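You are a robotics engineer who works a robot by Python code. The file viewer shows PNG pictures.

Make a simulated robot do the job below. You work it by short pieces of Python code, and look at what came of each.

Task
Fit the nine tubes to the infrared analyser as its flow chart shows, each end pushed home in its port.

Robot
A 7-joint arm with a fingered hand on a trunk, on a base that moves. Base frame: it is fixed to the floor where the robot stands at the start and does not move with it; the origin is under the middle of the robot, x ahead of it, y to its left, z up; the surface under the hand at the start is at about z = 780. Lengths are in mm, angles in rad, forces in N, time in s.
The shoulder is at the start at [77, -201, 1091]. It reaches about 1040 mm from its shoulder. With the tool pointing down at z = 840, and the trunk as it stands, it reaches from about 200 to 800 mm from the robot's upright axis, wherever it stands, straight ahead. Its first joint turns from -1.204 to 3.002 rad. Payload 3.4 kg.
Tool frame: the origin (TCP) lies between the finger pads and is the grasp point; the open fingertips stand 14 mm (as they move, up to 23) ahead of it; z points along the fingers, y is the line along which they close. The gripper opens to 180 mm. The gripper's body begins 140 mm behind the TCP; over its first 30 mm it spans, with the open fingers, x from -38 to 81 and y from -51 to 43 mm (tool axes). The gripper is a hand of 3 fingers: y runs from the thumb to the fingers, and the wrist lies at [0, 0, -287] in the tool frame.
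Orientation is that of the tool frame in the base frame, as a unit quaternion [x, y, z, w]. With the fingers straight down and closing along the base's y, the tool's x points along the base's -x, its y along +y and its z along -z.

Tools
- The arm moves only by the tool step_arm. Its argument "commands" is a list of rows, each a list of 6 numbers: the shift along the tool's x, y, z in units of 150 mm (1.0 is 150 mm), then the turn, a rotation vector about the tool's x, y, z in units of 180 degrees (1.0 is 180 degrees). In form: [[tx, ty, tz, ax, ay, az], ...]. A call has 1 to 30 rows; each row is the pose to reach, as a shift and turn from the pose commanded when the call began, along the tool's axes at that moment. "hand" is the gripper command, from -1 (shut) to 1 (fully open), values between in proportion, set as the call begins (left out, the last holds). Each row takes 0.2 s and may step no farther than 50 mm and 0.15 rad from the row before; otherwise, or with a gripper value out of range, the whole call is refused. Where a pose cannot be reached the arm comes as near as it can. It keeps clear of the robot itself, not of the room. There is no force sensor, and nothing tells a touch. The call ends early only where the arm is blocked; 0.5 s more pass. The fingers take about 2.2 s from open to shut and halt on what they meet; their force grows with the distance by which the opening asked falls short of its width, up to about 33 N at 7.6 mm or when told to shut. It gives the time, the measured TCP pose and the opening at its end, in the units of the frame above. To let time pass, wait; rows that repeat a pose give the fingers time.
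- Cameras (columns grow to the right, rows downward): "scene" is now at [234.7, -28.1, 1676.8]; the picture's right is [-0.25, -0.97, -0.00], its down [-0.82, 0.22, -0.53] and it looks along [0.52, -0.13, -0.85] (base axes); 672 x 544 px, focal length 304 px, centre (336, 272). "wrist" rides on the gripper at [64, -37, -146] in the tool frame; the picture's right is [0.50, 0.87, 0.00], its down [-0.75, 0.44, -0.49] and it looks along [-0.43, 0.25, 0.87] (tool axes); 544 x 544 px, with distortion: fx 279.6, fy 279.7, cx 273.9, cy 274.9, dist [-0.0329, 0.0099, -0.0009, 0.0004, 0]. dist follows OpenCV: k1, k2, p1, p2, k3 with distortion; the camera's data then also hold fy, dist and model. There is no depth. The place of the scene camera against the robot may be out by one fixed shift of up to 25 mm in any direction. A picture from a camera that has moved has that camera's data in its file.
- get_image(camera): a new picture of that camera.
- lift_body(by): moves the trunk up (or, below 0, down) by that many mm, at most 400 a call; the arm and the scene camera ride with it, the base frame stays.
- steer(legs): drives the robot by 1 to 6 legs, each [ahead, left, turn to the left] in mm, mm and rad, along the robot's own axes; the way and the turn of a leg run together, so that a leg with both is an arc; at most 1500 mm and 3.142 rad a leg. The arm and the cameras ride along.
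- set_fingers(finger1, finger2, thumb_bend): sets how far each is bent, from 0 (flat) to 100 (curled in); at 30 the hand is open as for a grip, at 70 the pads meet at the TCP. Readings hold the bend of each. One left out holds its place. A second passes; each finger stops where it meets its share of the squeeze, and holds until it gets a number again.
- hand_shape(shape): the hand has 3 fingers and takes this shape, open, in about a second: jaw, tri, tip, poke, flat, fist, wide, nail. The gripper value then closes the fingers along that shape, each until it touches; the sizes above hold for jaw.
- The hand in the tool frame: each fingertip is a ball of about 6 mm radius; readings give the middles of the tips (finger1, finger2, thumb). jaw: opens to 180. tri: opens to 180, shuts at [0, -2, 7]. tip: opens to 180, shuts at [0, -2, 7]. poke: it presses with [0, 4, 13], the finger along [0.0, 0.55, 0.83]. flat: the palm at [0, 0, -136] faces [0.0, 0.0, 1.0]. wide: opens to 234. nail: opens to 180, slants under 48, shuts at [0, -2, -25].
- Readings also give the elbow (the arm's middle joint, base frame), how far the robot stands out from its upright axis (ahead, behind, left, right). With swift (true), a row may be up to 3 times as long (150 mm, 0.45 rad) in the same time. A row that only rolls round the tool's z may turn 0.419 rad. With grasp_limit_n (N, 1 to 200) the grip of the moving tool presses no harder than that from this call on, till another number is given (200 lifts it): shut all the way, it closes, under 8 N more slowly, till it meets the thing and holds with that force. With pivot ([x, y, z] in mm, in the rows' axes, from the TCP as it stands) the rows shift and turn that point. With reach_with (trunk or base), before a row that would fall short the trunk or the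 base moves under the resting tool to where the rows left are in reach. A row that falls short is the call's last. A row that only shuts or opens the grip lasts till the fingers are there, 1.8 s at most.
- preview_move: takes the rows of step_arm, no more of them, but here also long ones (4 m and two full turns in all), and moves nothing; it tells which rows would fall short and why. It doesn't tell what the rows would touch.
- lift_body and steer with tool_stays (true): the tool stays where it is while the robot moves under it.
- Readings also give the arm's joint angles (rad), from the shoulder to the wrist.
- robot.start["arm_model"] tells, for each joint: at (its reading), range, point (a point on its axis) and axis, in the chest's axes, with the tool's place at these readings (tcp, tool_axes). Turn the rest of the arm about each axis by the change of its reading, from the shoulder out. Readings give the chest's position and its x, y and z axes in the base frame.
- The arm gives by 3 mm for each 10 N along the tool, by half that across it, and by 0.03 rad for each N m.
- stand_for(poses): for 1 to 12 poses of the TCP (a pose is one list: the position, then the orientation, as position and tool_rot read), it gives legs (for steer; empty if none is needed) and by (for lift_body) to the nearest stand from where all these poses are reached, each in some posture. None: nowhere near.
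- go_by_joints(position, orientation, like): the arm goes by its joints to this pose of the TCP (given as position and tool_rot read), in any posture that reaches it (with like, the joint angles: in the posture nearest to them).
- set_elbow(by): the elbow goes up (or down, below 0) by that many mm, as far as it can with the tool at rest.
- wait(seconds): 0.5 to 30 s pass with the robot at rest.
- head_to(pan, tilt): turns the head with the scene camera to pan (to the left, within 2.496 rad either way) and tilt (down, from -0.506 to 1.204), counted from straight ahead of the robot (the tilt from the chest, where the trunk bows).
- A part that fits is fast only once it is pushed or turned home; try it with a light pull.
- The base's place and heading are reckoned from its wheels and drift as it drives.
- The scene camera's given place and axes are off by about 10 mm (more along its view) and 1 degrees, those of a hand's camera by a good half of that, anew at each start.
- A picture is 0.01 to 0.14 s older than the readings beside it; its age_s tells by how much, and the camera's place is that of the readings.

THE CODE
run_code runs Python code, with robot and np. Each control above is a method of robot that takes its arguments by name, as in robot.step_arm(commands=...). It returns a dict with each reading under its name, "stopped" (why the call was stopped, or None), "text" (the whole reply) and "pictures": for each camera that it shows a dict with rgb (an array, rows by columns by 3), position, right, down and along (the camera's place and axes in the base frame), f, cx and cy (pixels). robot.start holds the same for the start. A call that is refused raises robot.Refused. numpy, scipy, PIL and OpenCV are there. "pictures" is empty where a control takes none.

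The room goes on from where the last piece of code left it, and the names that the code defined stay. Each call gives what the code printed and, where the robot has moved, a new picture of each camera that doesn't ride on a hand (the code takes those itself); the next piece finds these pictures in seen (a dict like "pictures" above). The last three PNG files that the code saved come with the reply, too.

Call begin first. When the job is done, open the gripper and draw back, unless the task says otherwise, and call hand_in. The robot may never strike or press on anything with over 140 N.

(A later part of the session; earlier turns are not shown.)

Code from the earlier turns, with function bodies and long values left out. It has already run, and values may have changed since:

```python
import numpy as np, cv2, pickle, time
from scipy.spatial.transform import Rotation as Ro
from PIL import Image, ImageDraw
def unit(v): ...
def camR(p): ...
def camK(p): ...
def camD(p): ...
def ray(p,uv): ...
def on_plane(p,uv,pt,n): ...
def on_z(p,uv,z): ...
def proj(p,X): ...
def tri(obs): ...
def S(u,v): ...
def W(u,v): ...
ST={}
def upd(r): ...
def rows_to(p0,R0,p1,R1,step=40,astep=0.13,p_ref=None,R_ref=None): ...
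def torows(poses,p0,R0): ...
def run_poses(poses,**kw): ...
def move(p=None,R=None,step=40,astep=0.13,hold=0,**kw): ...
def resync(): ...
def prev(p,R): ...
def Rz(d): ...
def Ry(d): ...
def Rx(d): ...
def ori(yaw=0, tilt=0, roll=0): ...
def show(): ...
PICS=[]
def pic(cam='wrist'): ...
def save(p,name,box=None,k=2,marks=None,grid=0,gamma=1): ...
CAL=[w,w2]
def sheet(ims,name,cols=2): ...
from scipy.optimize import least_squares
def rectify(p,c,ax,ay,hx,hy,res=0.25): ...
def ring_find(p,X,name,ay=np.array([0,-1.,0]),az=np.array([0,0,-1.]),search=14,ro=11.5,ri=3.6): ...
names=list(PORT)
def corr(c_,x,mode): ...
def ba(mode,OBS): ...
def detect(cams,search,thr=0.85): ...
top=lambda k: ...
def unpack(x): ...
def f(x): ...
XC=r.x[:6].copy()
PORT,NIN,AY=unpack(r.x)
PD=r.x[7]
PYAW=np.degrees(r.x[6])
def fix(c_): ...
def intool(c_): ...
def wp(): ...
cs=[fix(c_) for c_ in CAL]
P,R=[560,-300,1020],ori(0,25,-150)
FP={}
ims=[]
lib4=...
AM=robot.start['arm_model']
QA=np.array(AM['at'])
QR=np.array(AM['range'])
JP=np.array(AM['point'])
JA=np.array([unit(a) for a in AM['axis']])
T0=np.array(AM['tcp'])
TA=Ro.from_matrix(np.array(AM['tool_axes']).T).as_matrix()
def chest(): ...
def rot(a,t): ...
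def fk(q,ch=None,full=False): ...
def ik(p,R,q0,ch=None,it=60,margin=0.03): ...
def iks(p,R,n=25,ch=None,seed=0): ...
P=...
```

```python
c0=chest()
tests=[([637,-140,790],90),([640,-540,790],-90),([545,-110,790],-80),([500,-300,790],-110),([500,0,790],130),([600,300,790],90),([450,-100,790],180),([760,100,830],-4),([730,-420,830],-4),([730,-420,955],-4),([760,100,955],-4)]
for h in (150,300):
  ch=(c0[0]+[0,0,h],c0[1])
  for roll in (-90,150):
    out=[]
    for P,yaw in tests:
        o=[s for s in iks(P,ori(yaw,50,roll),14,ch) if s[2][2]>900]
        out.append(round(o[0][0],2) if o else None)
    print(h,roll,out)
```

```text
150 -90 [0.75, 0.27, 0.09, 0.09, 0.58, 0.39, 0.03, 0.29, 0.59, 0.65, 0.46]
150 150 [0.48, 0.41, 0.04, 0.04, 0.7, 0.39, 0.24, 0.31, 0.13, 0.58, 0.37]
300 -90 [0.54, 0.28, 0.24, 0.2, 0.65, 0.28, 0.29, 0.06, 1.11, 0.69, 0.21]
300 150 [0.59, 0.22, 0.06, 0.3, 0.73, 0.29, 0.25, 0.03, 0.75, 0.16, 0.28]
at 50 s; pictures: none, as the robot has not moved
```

```python
r=upd(robot.lift_body(by=150)); resync(); show(); print(r['chest position'],r['chest axes'],r['trunk travel left (down, up)'],r['robot x, y, heading'])
upd(robot.set_fingers(finger1=50,finger2=60,thumb_bend=50))
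upd(robot.set_fingers(finger2=50)); upd(robot.set_fingers(thumb_bend=100)); upd(robot.set_fingers(finger1=60,finger2=60)); show()
G=np.array([0,7.8,7.])
def gpose(X,yaw,tilt,roll=-90):
    R=ori(yaw,tilt,roll); return np.array(X,float)-R@G,R
P,R=gpose([640,-152,900],90,40)
print(prev(P,R))
```

```text
p [ 558.  -299.2 1170.3] z [ 0.421  0.003 -0.907] w 74.3 bend [50.0, 100.0, 50.0] tips [[44.3, 25.9, 7.1], [37.9, -21.8, -69.7], [-0.2, -52.5, 7.2]] q [1.421, 1.012, -0.724, 1.813, -1.826, 1.927, -0.431] elbow [255.8, -517.1, 1225.3] t 52.6
[13.8, -7.3, 1241.4] [[0.9992, 0.0002, -0.0398], [0.0, 1.0, 0.0052], [0.0398, -0.0052, 0.9992]] [-350.0, 193.0] [-0.6, 1.3, -0.001]
p [ 558.2 -298.9 1170.8] z [ 0.422  0.005 -0.907] w 49.9 bend [60.0, 60.0, 100.0] tips [[24.5, 15.7, 7.0], [-25.0, 14.6, 7.1], [-0.5, 53.0, -37.5]] q [1.421, 1.011, -0.724, 1.813, -1.826, 1.927, -0.431] elbow [255.8, -517.1, 1225.3] t 57.5
every row is in reach
fingertips at the last pose, as now bent (base frame): [[667.0, -158.0, 896.0], [617.0, -158.0, 896.0], [641.0, -216.0, 907.0]]
at 58 s; pictures: scene
```

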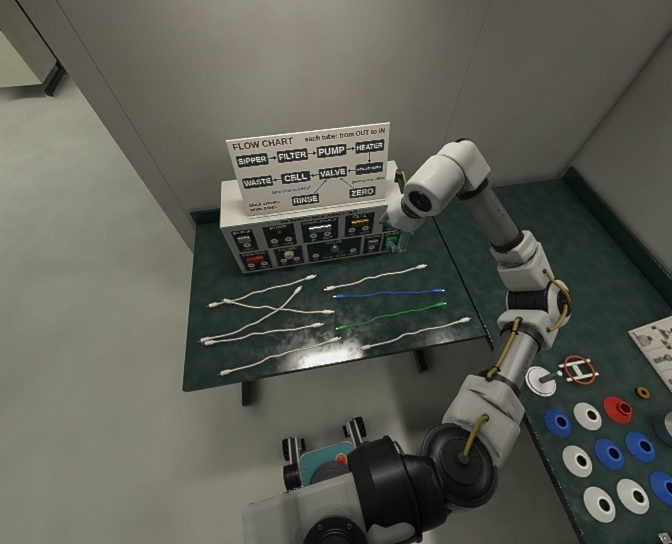

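```python
upd(robot.wait(seconds=1.5)); print(ST['r']['fingertips']); a=wp()
upd(robot.set_fingers(finger1=50,finger2=50)); upd(robot.set_fingers(thumb_bend=50)); upd(robot.wait(seconds=1)); print(ST['r']['fingertips'])
upd(robot.set_fingers(finger1=100)); upd(robot.wait(seconds=1.5)); print(ST['r']['fingertips'])
upd(robot.set_fingers(finger2=62,thumb_bend=62)); upd(robot.wait(seconds=1)); print(ST['r']['fingertips'],ST['r']['bend']); b=wp()
sheet([save(a,None,k=1.5),save(b,None,k=1.5)],'c.png')
```

```text
[[24.5, 15.7, 7.0], [-25.0, 14.6, 7.1], [-0.5, 53.0, -37.5]]
[[43.9, 24.9, 6.8], [-44.2, 25.0, 7.6], [0.3, -51.1, 8.7]]
[[-37.9, -22.2, -70.3], [-44.2, 25.0, 7.6], [0.3, -51.1, 8.7]]
[[-37.9, -22.2, -70.3], [-21.7, 12.3, 8.1], [-0.2, -24.4, 7.1]] [100.0, 62.0, 63.0]
at 67 s; pictures: scene, c.png
```

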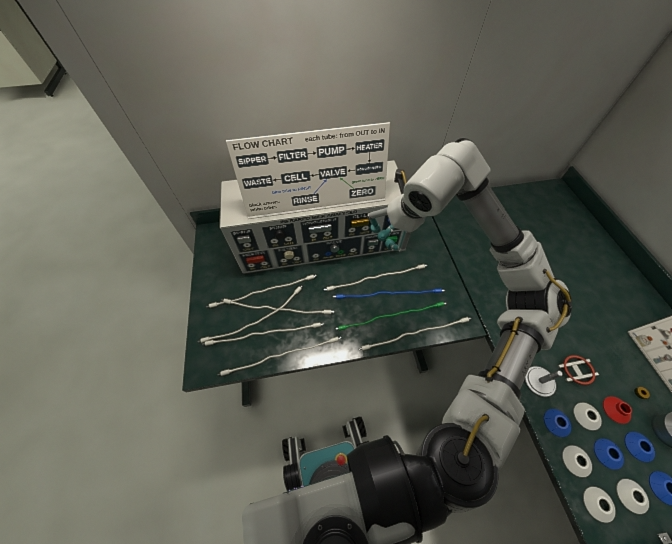

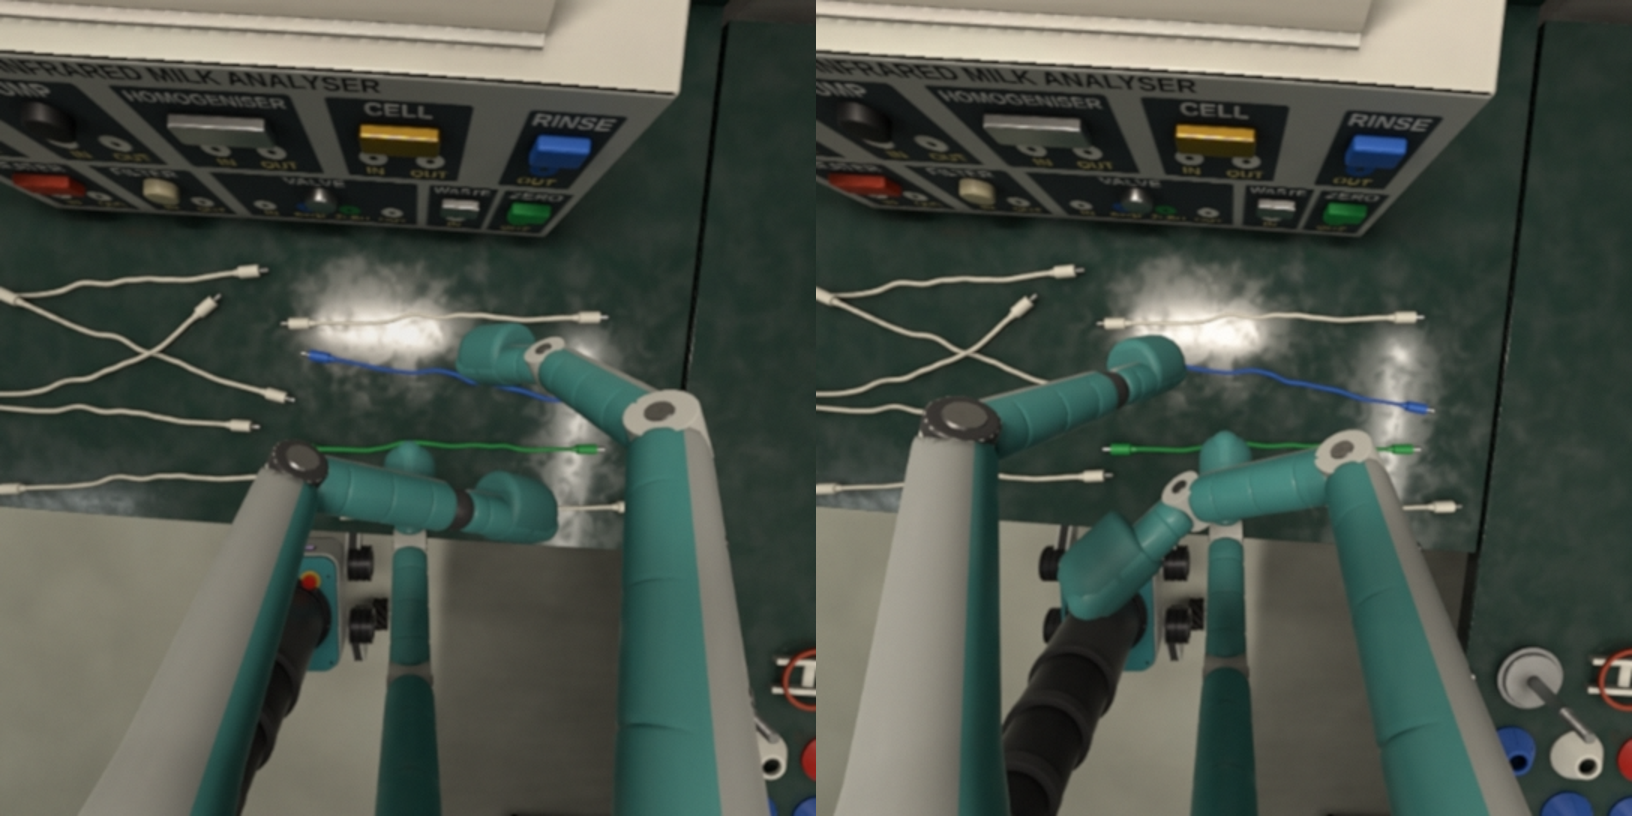

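```python
U=np.array([np.sqrt(3)/2,0.5,0]); G=np.r_[-7.8*U[:2],7.]
def gpose(X,yaw,tilt,roll=150):
    R=ori(yaw,tilt,roll); return np.array(X,float)-R@G,R
P,R=gpose([640,-152,930],90,40)
print(prev(P,R))
for o in iks(P,R,20): print(round(o[0],2),o[1],o[2].round())
```

```text
would fall short: row 7 (row 7: joint 7 at its end (1 is at the shoulder); short by 39.0 mm and 0.349 rad; another posture of the arm reaches the last pose; with reach_with the robot looks for a place from which the rows are in reach)
fingertips at the last pose, as now bent (base frame): [[641.0, -230.0, 967.0], [662.0, -156.0, 927.0], [621.0, -155.0, 927.0]]
0.6 [ 1.13   0.789 -0.952  1.517  1.791 -1.406  0.08 ] [ 295. -459. 1123.]
0.59 [ 1.112  0.78  -0.922  1.518  1.774 -1.422  0.084] [ 295. -457. 1118.]
0.57 [ 1.094  0.771 -0.892  1.519  1.758 -1.438  0.087] [ 295. -455. 1113.]
0.19 [ 1.944  0.702 -2.239  1.408  2.667 -0.932 -0.354] [ 329. -434. 1324.]
0.19 [ 1.256  0.8   -1.27   1.128 -1.126  1.331  2.809] [ 305. -460. 1149.]
0.14 [ 1.932 -0.215  2.43   1.11  -1.712 -1.52  -1.249] [ 398. -144. 1339.]
0.09 [ 0.82   0.383 -0.216  1.512  1.263 -1.921  0.057] [ 305. -342. 1007.]
0.04 [ 2.025 -0.151  2.527  1.518  1.345  1.4    1.531] [ 390. -166. 1372.]
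0.03 [ 1.918  0.707 -2.532  1.275 -0.178  0.949  2.38 ] [ 327. -441. 1308.]
0.03 [-1.122  2.53   0.376  1.329  0.082  0.915  2.217] [ 336. -417. 1342.]
0.03 [-1.122  2.529  0.376  1.329  0.082  0.914  2.218] [ 336. -417. 1342.]
0.03 [-1.122  2.53   0.375  1.329  0.083  0.915  2.217] [ 336. -417. 1342.]
0.03 [ 1.97  -0.171  2.536  1.113 -1.808 -1.459 -1.239] [ 396. -158. 1351.]
0.03 [ 1.97  -0.171  2.536  1.115 -1.807 -1.458 -1.24 ] [ 396. -158. 1352.]
0.03 [-1.117  2.536  0.364  1.332  0.097  0.914  2.208] [ 336. -415. 1343.]
at 67 s; pictures: scene
```

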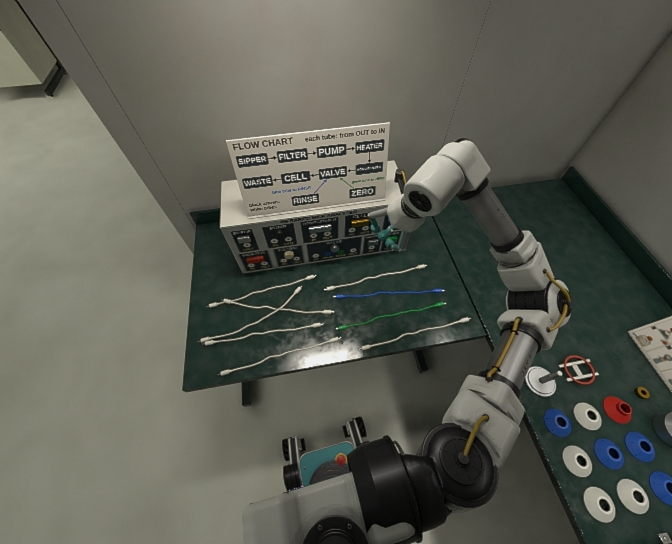

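```python
def quat(R): return list(map(float,Ro.from_matrix(R).as_quat()))
def joint_path(q1,n=20):
    q0=np.array(ST['r']['joint angles']); out=[]
    for t in np.linspace(0,1,n):
        p_,R_,pts,_=fk(q0+(q1-q0)*t,full=True); out.append(np.r_[p_,pts[3],pts[5]])
    return np.array(out)
def gbj(P,R,like):
    r=upd(robot.go_by_joints(position=list(map(float,P)),orientation=quat(R),like=list(map(float,like)))); 
    ST['cp'],ST['cR']=np.array(P,float),R
    if r['stopped'] or np.linalg.norm(ST['p']-P)>5: print('!!',r['text'][:400]); resync()
    return r
P,R=gpose([520,-200,1080],60,40)
q=ik(P,R,[1.13,0.789,-0.952,1.517,1.791,-1.406,0.08]); print(q)
print(joint_path(q,10).round())
```

```text
[ 1.129  1.31  -0.801  2.269  1.758 -1.189  0.925]
[[ 554. -297. 1174.  252. -520. 1222.  432. -297. 1435.]
 [ 518. -169. 1209.  241. -527. 1217.  410. -304. 1438.]
 [ 461.  -77. 1297.  230. -534. 1213.  396. -316. 1443.]
 [ 426.  -48. 1417.  219. -540. 1209.  391. -332. 1445.]
 [ 448.  -77. 1523.  207. -546. 1206.  395. -348. 1442.]
 [ 523. -136. 1566.  195. -552. 1204.  405. -361. 1432.]
 [ 616. -191. 1517.  183. -557. 1203.  417. -370. 1412.]
 [ 669. -217. 1388.  171. -562. 1202.  428. -372. 1384.]
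 [ 640. -213. 1225.  159. -567. 1202.  433. -368. 1349.]
 [ 521. -199. 1090.  147. -571. 1203.  428. -358. 1310.]]
at 67 s; pictures: none, as the robot has not moved
```

```python
try:
    gbj(P,R,q); show()
except robot.Refused as e: print('refused',e)
```

```text
p [ 520.8 -199.  1090.1] z [ 0.325  0.557 -0.764] w 71.5 bend [100.0, 62.0, 63.0] tips [[-37.9, -22.2, -70.3], [-21.7, 12.3, 8.1], [-0.2, -24.4, 7.1]] q [1.108, 1.318, -0.784, 2.288, 1.747, -1.183, 0.941] elbow [148.0, -569.5, 1203.9] t 72.5
at 72 s; pictures: scene
```

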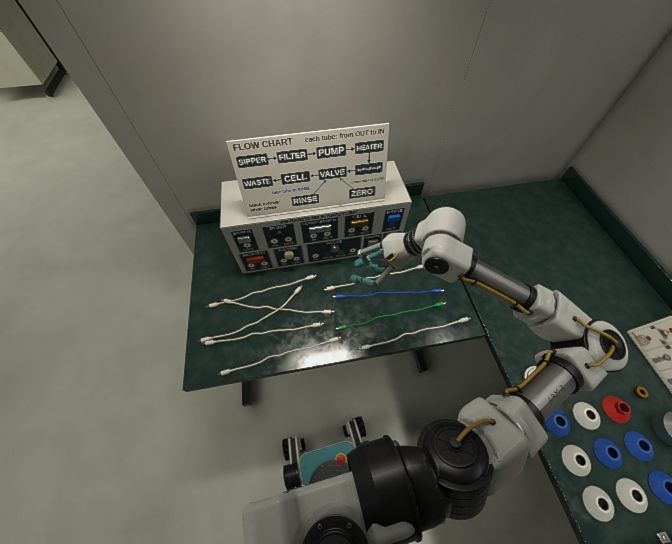

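```python
P,R=gpose([640,-152,900],90,40); print(prev(P,R)[:150]); move(P,R); show(); a=wp()
P,R=gpose([640,-170,832],90,40); print(prev(P,R)[:150]); move(P,R); robot.wait(seconds=0.5); b=wp(); show()
def topview(p,c,hx=60,hy=40,res=0.15,z=787,yaw=0):
    # up in the picture = yaw direction
    f=Rz(yaw)@[1,0,0]; rgt=Rz(yaw)@[0,-1,0]
    return Image.fromarray(rectify(p,[c[0],c[1],z],rgt,-f,hx,hy,res))
save(b,'w.png')
sheet([topview(a,[640,-152]),topview(b,[640,-152])],'c.png')
```

```text
every row is in reach
fingertips at the last pose, as now bent (base frame): [[640.0, -229.0, 936.0], [661.0, -155.0, 896.0], [619.0, -155.0, 897.0]]
p [ 638.5 -150.3  909.9] z [-0.003  0.643 -0.766] w 71.5 bend [100.0, 62.0, 63.0] tips [[-37.9, -22.2, -70.3], [-21.7, 12.3, 8.1], [-0.2, -24.4, 7.1]] q [1.063, 0.782, -0.93, 1.524, 1.754, -1.382, 0.052] elbow [290.8, -452.3, 1109.6] t 74.3
every row is in reach
fingertips at the last pose, as now bent (base frame): [[640.0, -247.0, 868.0], [661.0, -173.0, 829.0], [619.0, -173.0, 829.0]]
p [ 638.9 -167.4  843.5] z [-0.001  0.642 -0.767] w 71.5 bend [100.0, 62.0, 63.0] tips [[-37.9, -22.2, -70.3], [-21.7, 12.3, 8.1], [-0.2, -24.4, 7.1]] q [0.981, 0.761, -0.935, 1.431, 1.724, -1.333, -0.072] elbow [279.4, -451.3, 1088.1] t 75.3
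at 76 s; pictures: scene, w.png, c.png
```

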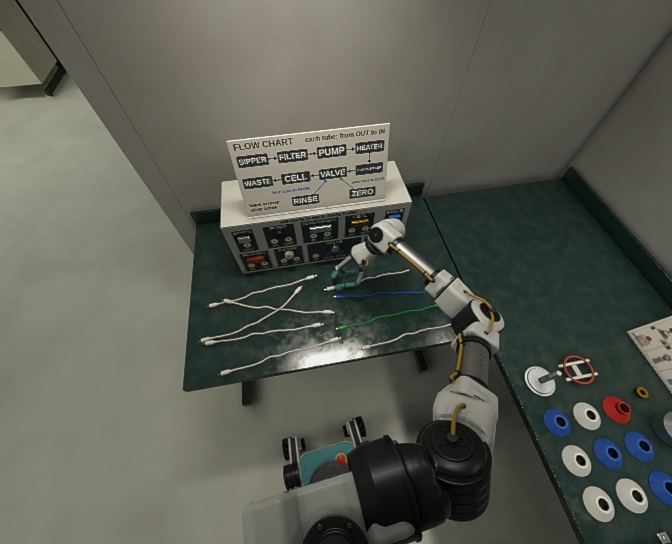

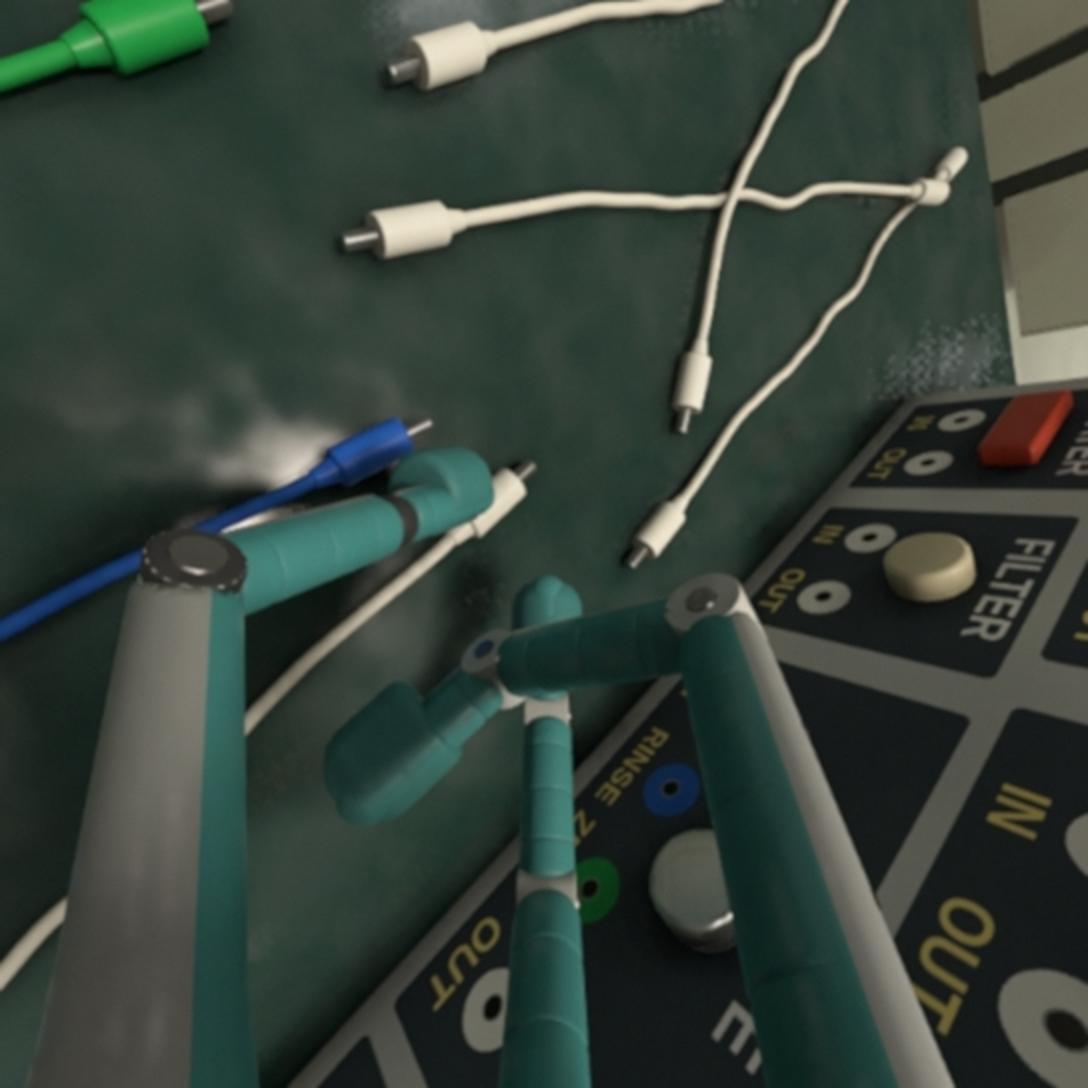

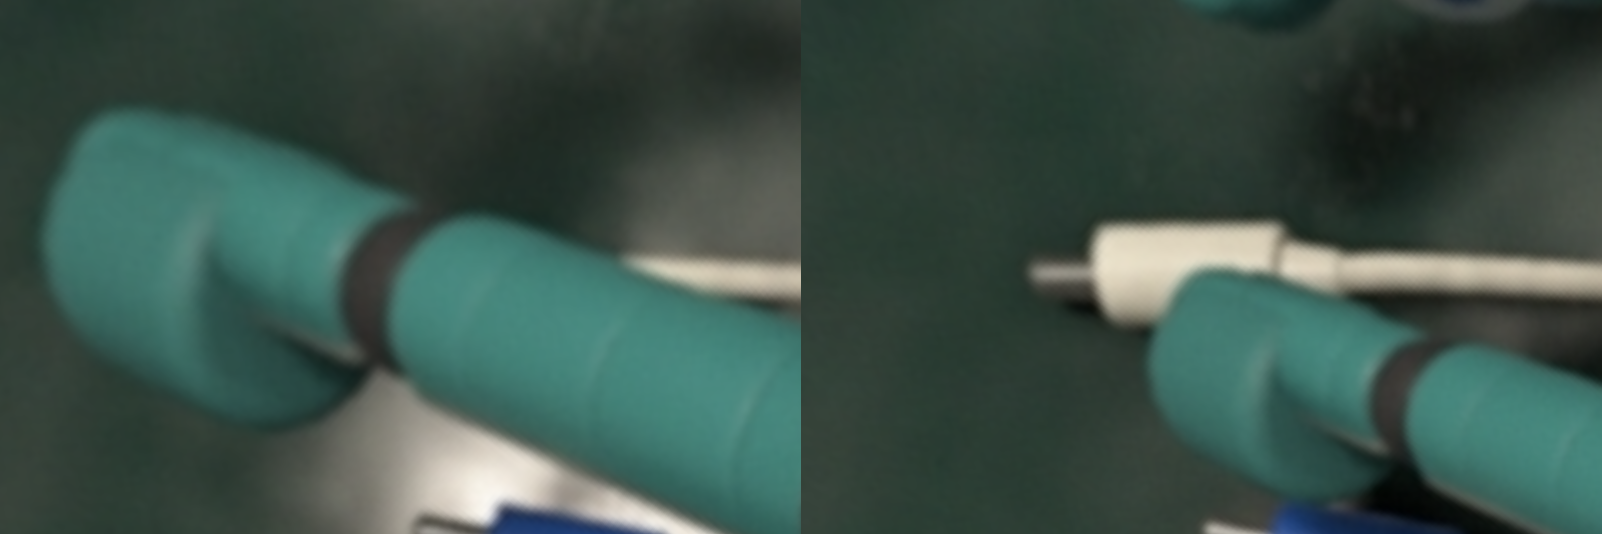

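```python
lib5=r'''
from scipy.ndimage import map_coordinates
DIM=dict(R=7.0,L=26.0,pin=12.0,rp=2.5)
def perp(d):
    a=np.cross(d,[0,0,1.]) if abs(d[2])<0.9 else np.cross(d,[1.,0,0]); a=unit(a); return a,np.cross(d,a)
def circ(c,d,r,n=48):
    a,b=perp(d); t=np.linspace(0,2*np.pi,n,endpoint=False); return c+r*(np.cos(t)[:,None]*a+np.sin(t)[:,None]*b)
def cyl_contour(p,F,d,R,L,ns=14,na=9):
    # silhouette points of a cylinder with front face centre F; tag 0 sides, 1 front arc, 2 rear arc
    v=F-p['position']; vp=v-(v@d)*d; D=np.linalg.norm(vp); e=vp/D; s=np.cross(d,e)
    ca=min(R/D,.99); sa=np.sqrt(1-ca*ca); pts=[];tan=[];tag=[];out=[]
    for sg in(1,-1):
        n=-ca*e+sg*sa*s
        for t in np.linspace(0.06,0.94,ns): pts.append(F-d*L*t+R*n); tan.append(d); tag.append(0); out.append(n)
    for c,sg,tg in((F,1,1),(F-d*L,-1,2)):
        facing=(p['position']-c)@(d*sg)>0
        for t in np.linspace(-1.2,1.2,na):
            n=(e if facing else -e)*np.cos(t)+s*np.sin(t)
            pts.append(c+R*n); tan.append(np.cross(d,n)); tag.append(tg); out.append(d*sg)
    return np.array(pts),np.array(tan),np.array(tag),np.array(out)
def chan(p,col):
    a=p['rgb'].astype(np.float32)
    return {'w':a[...,0],'b':a[...,2]-0.9*a[...,1]+0.0*a[...,0],'g':a[...,1]-0.9*a[...,2]}[col]
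def tealmask(p):
    a=p['rgb'].astype(np.float32); R_,G_,B_=a[...,0],a[...,1],a[...,2]
    return ((G_>1.45*R_)&(B_>1.35*R_)&(G_>45)&(B_>0.8*G_)&(B_<1.15*G_)).astype(np.float32)
def find_edges(p,F,d,col,rng,R=None,L=None):
    R=R or DIM['R']; L=L or DIM['L']
    pts,tan,tag,out=cyl_contour(p,F,d,R,L)
    uv=proj(p,pts); t=proj(p,pts+0.1*tan)-uv; n=np.c_[t[:,1],-t[:,0]]; n/=np.linalg.norm(n,axis=1)[:,None]
    cen=proj(p,F-d*L/2); n*=np.sign(((uv-cen)*n).sum(1))[:,None]
    g=chan(p,col); tm=tealmask(p); s=np.arange(-rng-1.5,rng+1.51,0.25)
    X=uv[:,None]+s[None,:,None]*n[:,None]
    prof=map_coordinates(g,[X[...,1],X[...,0]],order=3,mode='nearest')
    gr=(prof[:,:-6]-prof[:,6:]); sm=s[3:-3]
    gr=gr[:,3:-3]; sm=sm[3:-3]
    k=gr.argmax(1); st=gr.max(1); off=sm[k]
    E=uv+off[:,None]*n
    O=E+2.5*n; teal=map_coordinates(tm,[O[:,1],O[:,0]],order=1)>0.3
    ok=(st>(14 if col=='w' else 7))&(k>0)&(k<len(sm)-1)&~teal&(E.min(1)>2)&(E.max(1)<541)
    # parts of the end arcs that the pin or the sleeve cover
    for tg,a,b,r in((1,F,F+d*DIM['pin'],DIM['rp']+0.7),(2,F-d*L,F-d*(L+12),5.0)):
        A,B=proj(p,a),proj(p,b); sc=p['f']/np.linalg.norm(a-p['position'])
        w=np.clip(((uv-A)@(B-A))/((B-A)@(B-A)),0,1); dist=np.linalg.norm(uv-(A+w[:,None]*(B-A)),axis=1)
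        if tg==2 or (p['position']-F)@d>0: ok&=~((tag==tg)&(dist<r*sc))
    return E,n,ok,tag
def dvec(yaw,pitch): return np.array([np.cos(yaw)*np.cos(pitch),np.sin(yaw)*np.cos(pitch),np.sin(pitch)])
def fit_plug(views,x0,model,col,prior=None,rngs=(6,4,2.5,2,2),verbose=False):
    # model(x)->F,d,R,L
    x=np.array(x0,float)
    for rng in rngs:
        F,d,R,L=model(x); ed=[find_edges(p,F,d,col,rng,R,L) for p in views]
        def f(x):
            F,d,R,L=model(x); r=[]
            for p,(E,n,ok,tag) in zip(views,ed):
                uv=proj(p,cyl_contour(p,F,d,R,L)[0]); r.append((((uv-E)*n).sum(1))[ok])
            r.append(prior(x) if prior else (x-x0)*1e-3)
            return np.concatenate(r)
        r=least_squares(f,x,loss='cauchy',f_scale=max(0.5,rng/4),diff_step=None); x=r.x
    n=sum(e[2].sum() for e in ed)
    return x,dict(n=int(n),med=float(np.median(abs(r.fun[:n]))) if n else 9,ed=ed,tags=[[int((e[2]&(e[3]==t)).sum()) for t in range(3)] for e in ed])
def overlay(p,F,d,half=45,k=6,ed=None,extra=None,gamma=1):
    c=proj(p,F-d*5); box=[int(c[0]-half),int(c[1]-half)]; box+=[box[0]+2*half,box[1]+2*half]
    im=save(p,None,box=box,k=k,gamma=gamma); D=ImageDraw.Draw(im); T=lambda uv:((uv[0]+.5-box[0])*k,(uv[1]+.5-box[1])*k)
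    for pts,colr in((cyl_contour(p,F,d,DIM['R'],DIM['L'])[0],(255,0,0)),(cyl_contour(p,F+d*DIM['pin'],d,DIM['rp'],DIM['pin'],5,5)[0],(255,0,255))):
        for uv in proj(p,pts):
            x,y=T(uv); D.ellipse([x-1,y-1,x+1,y+1],fill=colr)
    if ed is not None:
        for uv in ed[0][ed[2]]:
            x,y=T(uv); D.point([x,y],fill=(255,255,0))
    if extra is not None:
        for uv in proj(p,extra):
            x,y=T(uv); D.ellipse([x-1,y-1,x+1,y+1],fill=(0,255,255))
    return im
'''
open('lib5.py','w').write(lib5); exec(lib5)
P,R=gpose([630,-205,825],90,40); move(P,R); robot.wait(seconds=0.5); c=wp()
views=[c,b,cs[2],cs[9],cs[0],fix(FP[66])]
views=[c,cs[2],cs[0],cs[7],cs[6],FP[66]]
model=lambda x:(x[:3],dvec(x[3],0),x[4],x[5])
x,info=fit_plug(views,[638.5,-138,787,np.pi/2,7,26],model,'w'); print(x,info['n'],info['med'],info['tags'])
DIM['R'],DIM['L']=x[4],x[5]
sheet([overlay(v,x[:3],dvec(x[3],0),ed=e) for v,e in zip(views,info['ed'])],'c.png',3)
```

```text
[ 637.302 -141.666  792.375    1.582    6.588   24.766] 231 0.25501593121023247 [[28, 2, 3], [27, 9, 4], [28, 8, 4], [28, 4, 4], [28, 9, 4], [28, 9, 4]]
at 77 s; pictures: scene, c.png
```

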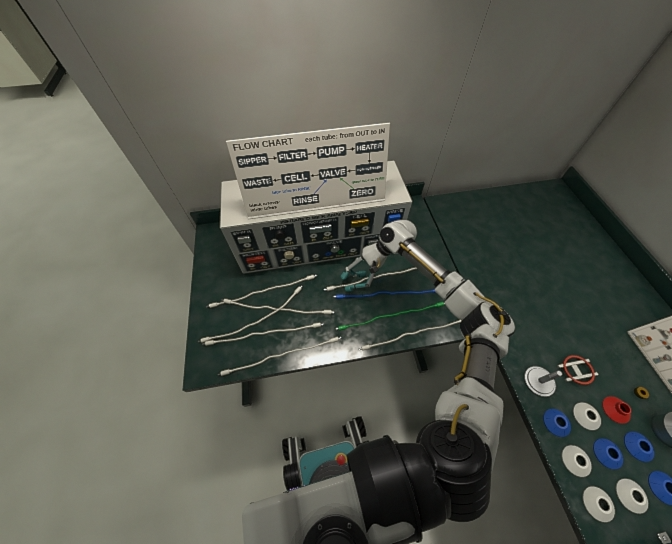

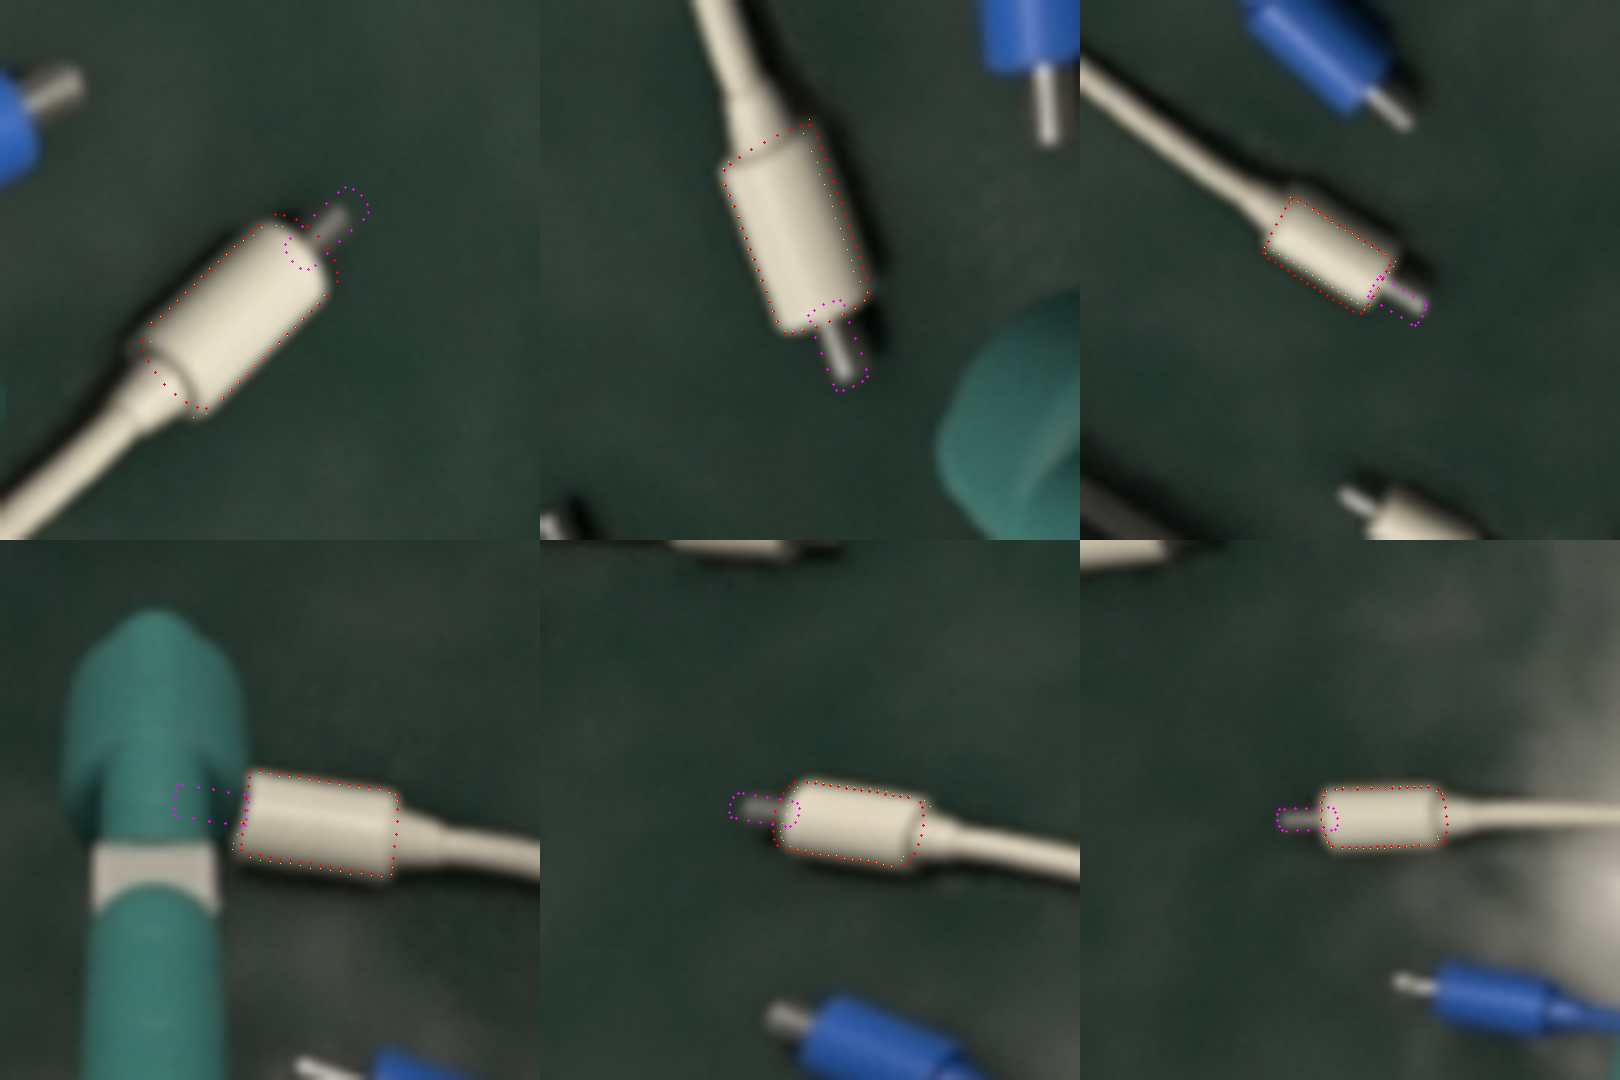

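```python
def port_res(p,search=4,thr=0.87,verbose=True):
    out={}
    for k,X in PORT.items():
        uv=proj(p,X)
        if not(14<uv[0]<530 and 14<uv[1]<530) or (X-p['position'])@p['along']<50: continue
        Y,sc=ring_find(p,X,k,ay=AY,search=search)
        if sc>thr:
            out[k]=(Y,proj(p,Y))
            if verbose: print('  ',k,'ds,dz',round((Y-X)@AY,2),round((Y-X)[2],2),'px',proj(p,Y)-uv,round(sc,2))
    return out
for v in (a,b,c): print('view'); port_res(v)
DIM.update(R=6.8,L=25,pin=11,rp=2.3)
for nm,x0,col,views in [('blue',[597,-163,792,np.radians(80)],'b',[c,cs[2],cs[0],cs[7],cs[6],cs[8],FP[66]]),('w3',[700,-101,792,np.radians(-85)],'w',[b,c,cs[2],cs[0],cs[7],cs[6],cs[8],FP[66]]),('w4',[664,-42,792,np.radians(-50)],'w',[b,c,cs[3],cs[0],cs[7],cs[8],FP[66]])]:
    x,info=fit_plug(views,x0+[7,25],model,col,rngs=(8,6,4,2,2)); print(nm,x,info['n'],info['med'])
```

```text
view
   PUMP_I ds,dz -0.75 -1.5 px [-1.662 -0.678] 0.93
   PUMP_O ds,dz -0.5 -1.5 px [-1.781 -0.773] 0.9
   HEAT_I ds,dz -1.25 -2.0 px [-0.946 -0.385] 0.93
   HEAT_O ds,dz -1.0 -2.0 px [-0.992 -0.413] 0.93
   FILT_I ds,dz -1.0 -2.0 px [-0.902 -0.64 ] 0.9
   VAL_Z ds,dz -0.25 -2.0 px [-0.754 -1.328] 0.94
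   VAL_O ds,dz 0.25 -1.75 px [-0.871 -1.078] 0.9
view
   HEAT_I ds,dz -2.25 -0.25 px [ 0.478 -0.893] 0.92
   HEAT_O ds,dz -2.25 -0.5 px [ 0.335 -1.016] 0.93
   FILT_I ds,dz -2.0 -0.25 px [ 0.629 -1.126] 0.92
   FILT_O ds,dz -2.0 -0.25 px [ 0.763 -1.313] 0.92
   VAL_R ds,dz -1.25 0.0 px [ 0.929 -1.155] 0.94
view
   HEAT_I ds,dz 0.75 -1.5 px [-1.601  0.418] 0.93
   HEAT_O ds,dz 0.5 -1.5 px [-1.576  0.282] 0.94
   FILT_I ds,dz 0.25 -1.5 px [-1.55   0.068] 0.93
   FILT_O ds,dz 0.0 -1.5 px [-1.47 -0.18] 0.93
   VAL_Z ds,dz -0.75 -1.5 px [-0.786 -1.722] 0.94
blue [ 598.881 -166.293  789.516    1.38     6.605   25.074] 280 0.5248571200882224
<string>:11: RuntimeWarning: invalid value encountered in sqrt
w3 [ 704.683 -102.108  792.417   -1.489    6.113   23.504] 299 0.29053936134822644
w4 [669.009 -42.139 790.697  -0.913   6.182  25.792] 263 0.2901354231662685
at 77 s; pictures: none, as the robot has not moved
```

```python
WV=[p_ for p_ in PICS if p_['cam']=='wrist']
# one picture per distinct pose
uniq=[]
for p_ in WV:
    if not any(np.linalg.norm(p_['tp']-q_['tp'])<0.01 and np.linalg.norm(p_['position']-q_['position'])<0.01 for q_ in uniq): uniq.append(p_)
print(len(WV),len(uniq))
OB=[]
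for i,p_ in enumerate(uniq):
    for k,(Y,uv) in port_res(fix(p_),verbose=False,thr=0.88).items(): OB.append((i,k,uv))
TC0=np.mean([c_['tR'].T@(c_['position']-c_['tp']) for c_ in uniq],0); RC0=Ro.from_matrix([c_['tR'].T@camR(c_) for c_ in uniq]).mean().as_matrix()
def blend(c_,wp_,wr):
    Rt=c_['tR']; Rc=camR(c_)@RC0.T
    dR=Ro.from_matrix(Rt.T@Rc).as_rotvec(); R=Rt@Ro.from_rotvec(wr*dR).as_matrix()
    P=(1-wp_)*(c_['tp']+R@TC0)+wp_*c_['position']
    return P-R@TC0,R
def f(x,wp_,wr):
    Pn,_,_=unpack(x); out=[]
    cams=[]
    for c_ in uniq:
        P,R=blend(c_,wp_,wr); d=dict(c_); d['position']=P+R@(TC0+RC0@x[:3]); d['right'],d['down'],d['along']=(R@RC0@Ro.from_rotvec(x[3:6]).as_matrix()).T; cams.append(d)
    for i,cm in enumerate(cams):
        o=[o for o in OB if o[0]==i]
        if o: out.append((np.atleast_2d(proj(cm,[Pn[k] for _,k,_ in o]))-np.array([uv for _,_,uv in o])).ravel())
    return np.concatenate(out)
x0=np.r_[XC,np.radians(PYAW),PD,830.3,955,[PORT[k]@AY for k in names]]
for wp_,wr in[(0,0),(.5,0),(0,.5),(.3,.3),(.5,.5),(1,1)]:
    r=least_squares(f,x0,args=(wp_,wr),loss='soft_l1',f_scale=1); print(wp_,wr,round(np.sqrt(np.mean(r.fun**2)),3),TC0+RC0@r.x[:3],np.degrees(r.x[3:7]),r.x[7:10])
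print(np.std([c_['tR'].T@(c_['position']-c_['tp']) for c_ in uniq],0), np.std([Ro.from_matrix(c_['tR'].T@camR(c_)@RC0.T).as_rotvec() for c_ in uniq],0)*1000)
```

```text
24 18
0 0 0.499 [  71.707  -38.078 -146.279] [-0.545 -0.417  0.513 -4.219] [778.395 830.642 955.371]
0.5 0 0.446 [  71.512  -38.182 -145.49 ] [-0.557 -0.411  0.558 -4.272] [778.612 830.177 954.896]
0 0.5 0.49 [  71.736  -38.136 -146.406] [-0.544 -0.403  0.523 -4.23 ] [778.564 830.657 955.395]
0.3 0.3 0.425 [  71.628  -38.177 -145.9  ] [-0.552 -0.406  0.551 -4.264] [778.668 830.374 955.106]
0.5 0.5 0.435 [  71.605  -38.243 -145.679] [-0.558 -0.4    0.572 -4.287] [778.838 830.177 954.962]
1 1 0.686 [  71.453  -38.383 -145.248] [-0.546 -0.381  0.617 -4.316] [779.347 829.581 954.592]
[0.67  0.971 0.808] [1.945 1.566 0.928]
at 77 s; pictures: none, as the robot has not moved
```

```python
r=least_squares(f,x0,args=(.35,.35),loss='soft_l1',f_scale=1)
XC=r.x[:6].copy(); PORT,NIN,AY=unpack(r.x); PD=r.x[7]; PYAW=np.degrees(r.x[6])
TC=TC0+RC0@XC[:3]; RC=RC0@Ro.from_rotvec(XC[3:6]).as_matrix()
def fix(c_):
    d=dict(c_)
    if 'raw' not in d: d['raw']={k:c_[k] for k in('position','right','down','along','tp','tR')}
    P,R=blend(d['raw'],.35,.35); d['tp'],d['tR']=P,R
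    d['position']=P+R@TC; d['right'],d['down'],d['along']=(R@RC).T; return d
def tipsw(): return ST['p']+np.array(ST['r']['fingertips'])@ST['R'].T
P,R=gpose([639,-205,806],90,40); move(P,R)
for z in np.arange(802,789.5,-1.0):
    P,R=gpose([639,-205,z],90,40); move(P,R); t=tipsw()
    print(z,'err',ST['p']-P,'tipz',t[1:,2],ST['r']['fingertips'][1:])
    if (ST['p']-P)[2]>3.5: break
P,R=gpose([639,-205,815],90,40); move(P,R); print(ST['p']-P)
```

```text
802.0 err [-0.2    0.624  0.724] tipz [798.799 799.682] [[-21.7, 12.3, 8.1], [-0.2, -24.4, 7.1]]
801.0 err [-1.     0.324  0.724] tipz [797.799 798.682] [[-21.7, 12.3, 8.1], [-0.2, -24.4, 7.1]]
800.0 err [ 0.8   -0.576  0.424] tipz [796.538 797.352] [[-21.7, 12.3, 8.1], [-0.2, -24.4, 7.1]]
799.0 err [0.2   0.824 1.024] tipz [796.078 797.   ] [[-21.7, 12.3, 8.1], [-0.2, -24.4, 7.1]]
798.0 err [ 1.9   -1.176  1.224] tipz [795.299 796.182] [[-21.7, 12.3, 8.1], [-0.2, -24.4, 7.1]]
797.0 err [0.7   0.424 1.024] tipz [794.099 794.982] [[-21.7, 12.3, 8.1], [-0.2, -24.4, 7.1]]
796.0 err [1.1   0.524 0.924] tipz [792.999 793.882] [[-21.7, 12.3, 8.1], [-0.2, -24.4, 7.1]]
795.0 err [ 0.4   -0.176  0.524] tipz [791.539 792.53 ] [[-21.7, 12.3, 8.1], [-0.2, -24.4, 7.1]]
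794.0 err [ 0.8   -0.276 -0.076] tipz [790.017 790.871] [[-21.7, 12.3, 8.1], [-0.2, -24.4, 7.1]]
793.0 err [0.8   0.124 1.724] tipz [790.76  791.711] [[-21.7, 12.3, 8.1], [-0.2, -24.4, 7.1]]
792.0 err [ 1.4    0.924 -0.176] tipz [787.886 788.81 ] [[-21.7, 12.3, 8.1], [-0.2, -24.4, 7.1]]
791.0 err [ 0.4    0.524 -0.176] tipz [786.875 788.078] [[-21.7, 12.3, 8.1], [0.2, -24.3, 7.1]]
790.0 err [0.5   0.624 1.024] tipz [787.023 788.192] [[-21.7, 12.3, 8.1], [0.2, -23.3, 7.7]]
[ 1.4    0.024 -1.076]
at 87 s; pictures: scene
```

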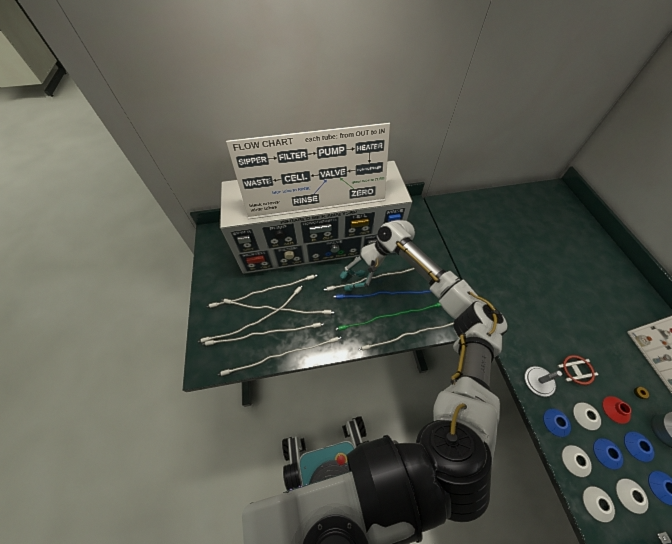

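```python
cs=[fix(c_) for c_ in CAL]; a,b,c=fix(a),fix(b),fix(c)
ims=[]
for v in (cs[2],cs[4],cs[7],cs[9],b,c):
    im=rectify(v,NIN*PD+AY*90+[0,0,795],AY,[0,0,-1],50,25,0.2); im=Image.fromarray((255*(im/255.)**0.6).astype(np.uint8)); D=ImageDraw.Draw(im)
    for z in range(775,800,5): D.line([0,(820-z)*5,30,(820-z)*5],fill=(255,0,0)); D.text((32,(820-z)*5-5),str(z),fill=(255,255,0))
    ims.append(im)
sheet(ims,'c.png',3)
model7=lambda x:(x[:3],dvec(x[3],x[6]),x[4],x[5])
for nm,x0,col,views in [('w1',[637.3,-141.7,791,1.58],'w',[c,b,cs[2],cs[0],cs[7],cs[6],fix(FP[66])]),('blue',[597,-163,790,np.radians(80)],'b',[c,b,cs[2],cs[0],cs[7],cs[6],cs[8],fix(FP[66])])]:
    x,info=fit_plug(views,x0+[7,25,0],model7,col,rngs=(6,4,2,2)); print(nm,x,info['n'],info['med'])
```

```text
w1 [ 637.006 -142.011  791.774    1.536    6.422   24.434   -0.084] 229 0.38098556779595993
blue [ 597.266 -166.048  791.554    1.436    6.633   25.073    0.111] 273 0.4862084935352692
at 87 s; pictures: c.png
```

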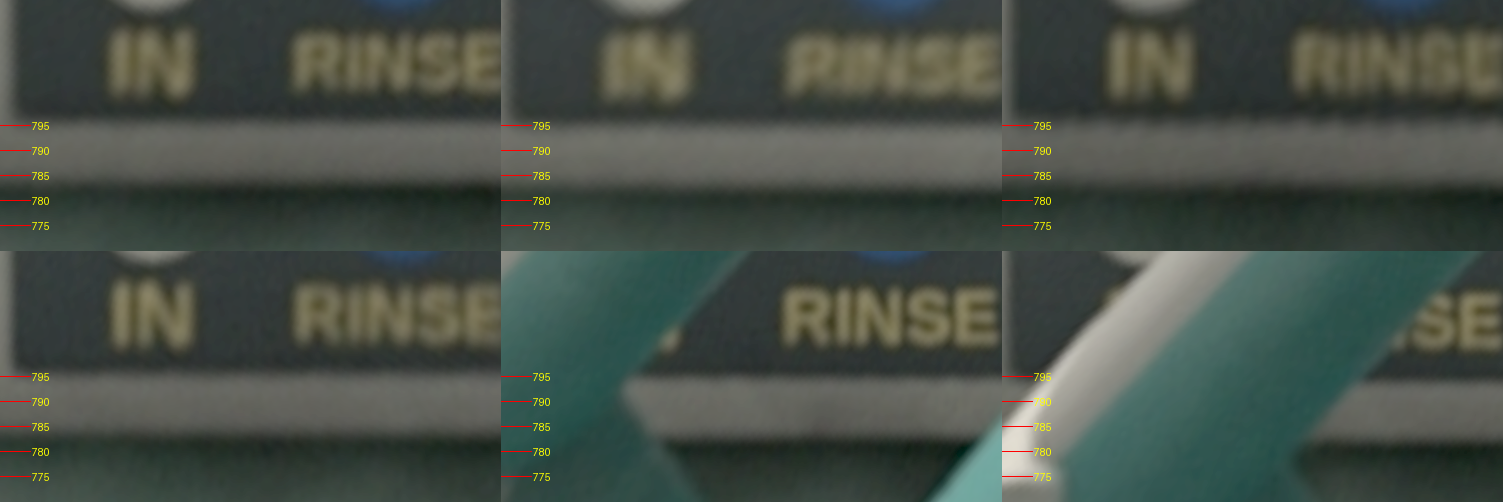

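```python
ZP=789.5; DIM.update(R=6.8,L=25,pin=11,rp=2.3)
flat=lambda x:(np.array([x[0],x[1],ZP+0.8]),dvec(x[2],0),DIM['R'],DIM['L'])
P,R=gpose([637,-190,812],90,40); move(P,R); robot.wait(seconds=0.5); v=wp()
x,info=fit_plug([v],[637.3,-141.7,1.57],flat,'w'); print(x,info['n'],info['med'],info['tags'])
im0=overlay(v,*flat(x)[:2],ed=info['ed'][0])
F=np.array([x[0],x[1],ZP]); yaw=np.degrees(x[2]); d=dvec(x[2],0); X=F-15*d
move(*gpose(X+[0,0,18],yaw,40)); move(*gpose(X+[0,0,3.5],yaw,40),step=10)
upd(robot.set_fingers(finger2=64.5,thumb_bend=64.5)); print(ST['r']['fingertips'])
move(*gpose(X+[0,0,1.0],yaw,40)); v1=wp()
upd(robot.set_fingers(finger2=70,thumb_bend=70)); robot.wait(seconds=0.5); v2=wp(); show()
move(*gpose(X+[0,0,40],yaw,40),step=10); robot.wait(seconds=1); v3=wp(); show()
box=(215,205,335,325)
sheet([im0.resize((600,600))]+[save(q_,None,box=box,k=5) for q_ in (v1,v2,v3)],'c.png')
```

```text
[ 637.472 -142.801    1.578] 41 0.20536287623543187 [[28, 9, 4]]
[[-37.9, -22.2, -70.3], [-17.5, 9.7, 7.2], [0.5, -20.3, 6.8]]
p [ 637.3 -155.9  799.6] z [-0.006  0.643 -0.766] w 72.7 bend [100.0, 68.0, 70.0] tips [[-37.9, -22.2, -70.3], [-8.2, 8.5, 10.4], [-0.1, -7.8, 7.7]] q [0.951, 0.723, -0.972, 1.375, 1.709, -1.279, -0.122] elbow [284.9, -435.7, 1068.0] t 93.7
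p [ 636.5 -158.   840.4] z [-0.007  0.641 -0.768] w 72.3 bend [100.0, 70.0, 70.0] tips [[-37.9, -22.2, -70.3], [-5.6, 4.2, 6.6], [0.4, -5.8, 7.0]] q [0.984, 0.752, -0.951, 1.44, 1.721, -1.321, -0.059] elbow [281.0, -444.7, 1084.0] t 95.9
at 97 s; pictures: scene, c.png
```

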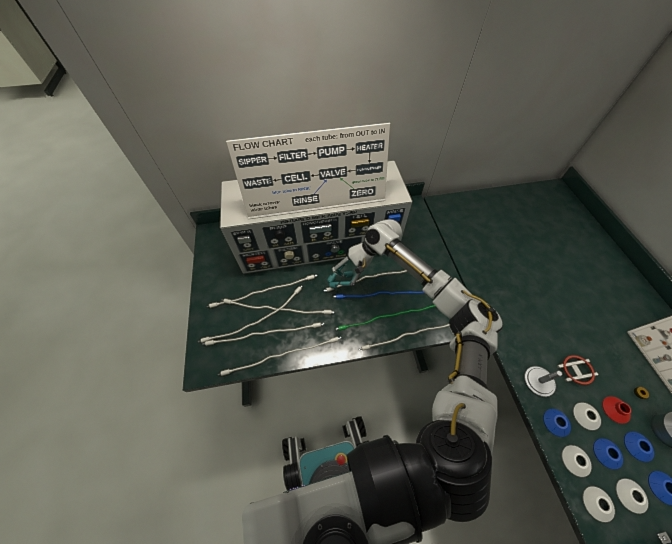

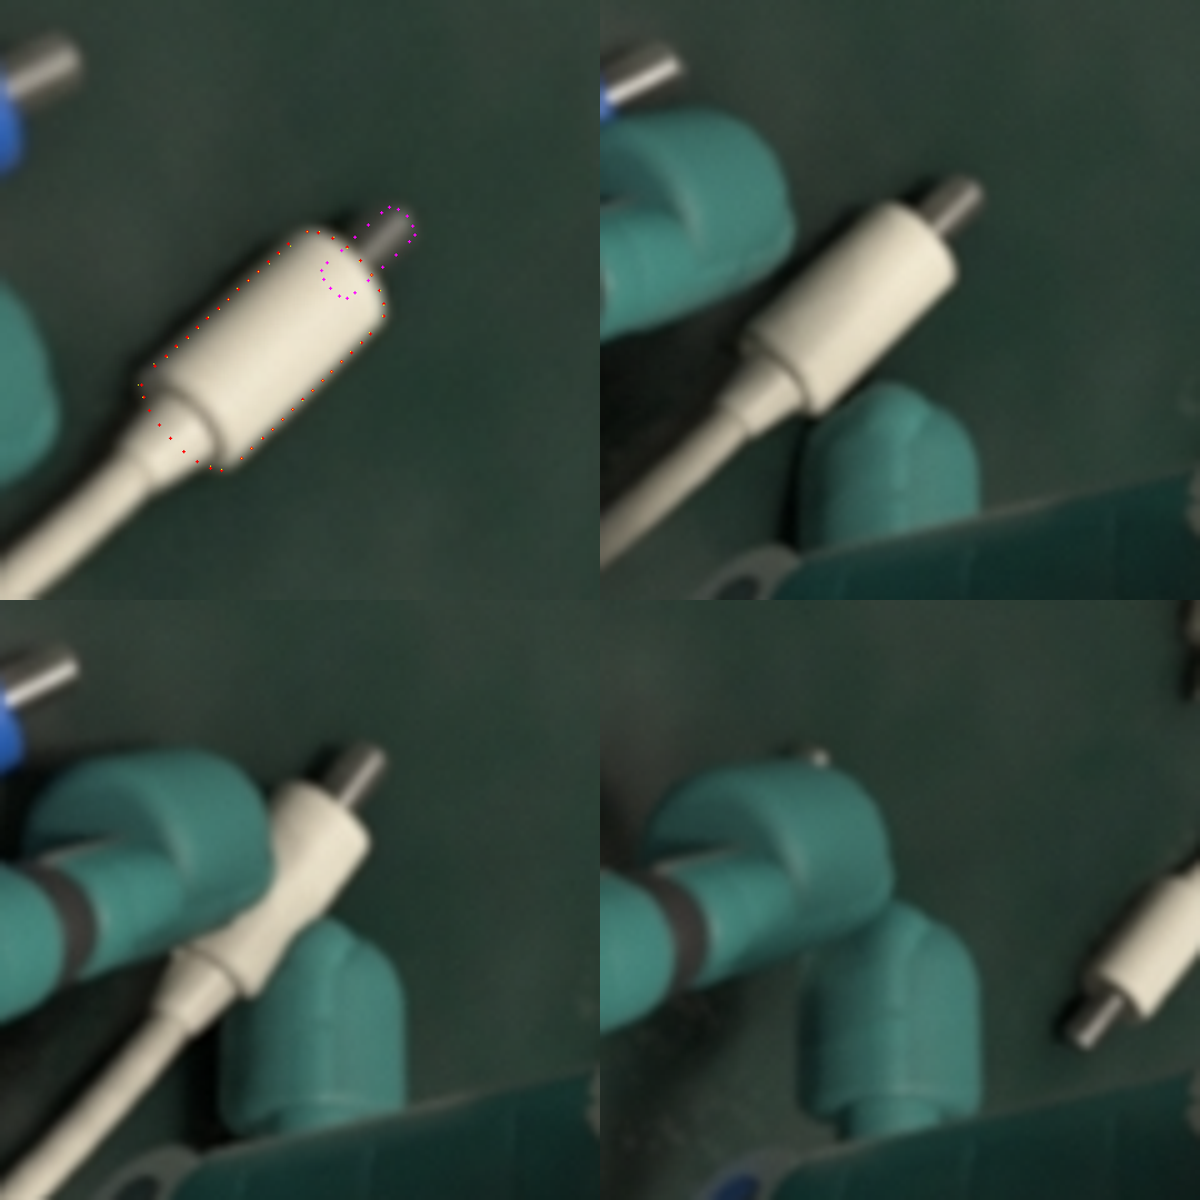

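```python
upd(robot.set_fingers(finger2=62,thumb_bend=62))
P,R=gpose([637,-190,812],90,40); move(P,R); robot.wait(seconds=0.5); v=wp()
x,info=fit_plug([v],[637.3,-141.7,1.57],flat,'w',rngs=(12,9,6,4,2,2)); print(x,info['n'],info['med'],info['tags'])
im0=overlay(v,*flat(x)[:2],ed=info['ed'][0])
def ballpts(p):
    out=[]
    for t in p['tips'][1:]:
        c_=p['tp']+p['tR']@np.array(t); out.append(circ(c_,unit(c_-p['position']),6,24))
    return np.concatenate(out)
ims=[im0]+[overlay(q_,F+[0,0,.8],d,extra=ballpts(q_)) for q_ in (v1,v2)]
sheet(ims,'c.png',3)
for q_ in (v1,v2): print(q_['tp']+np.array(q_['tips'][1:])@q_['tR'].T)
```

```text
[ 632.978 -140.314    1.681] 41 0.24617967783086794 [[28, 9, 4]]
[[ 654.568 -159.654  787.493]
 [ 619.587 -159.803  788.2  ]]
[[ 648.741 -151.673  790.005]
 [ 630.604 -154.483  791.33 ]]
at 99 s; pictures: scene, c.png
```

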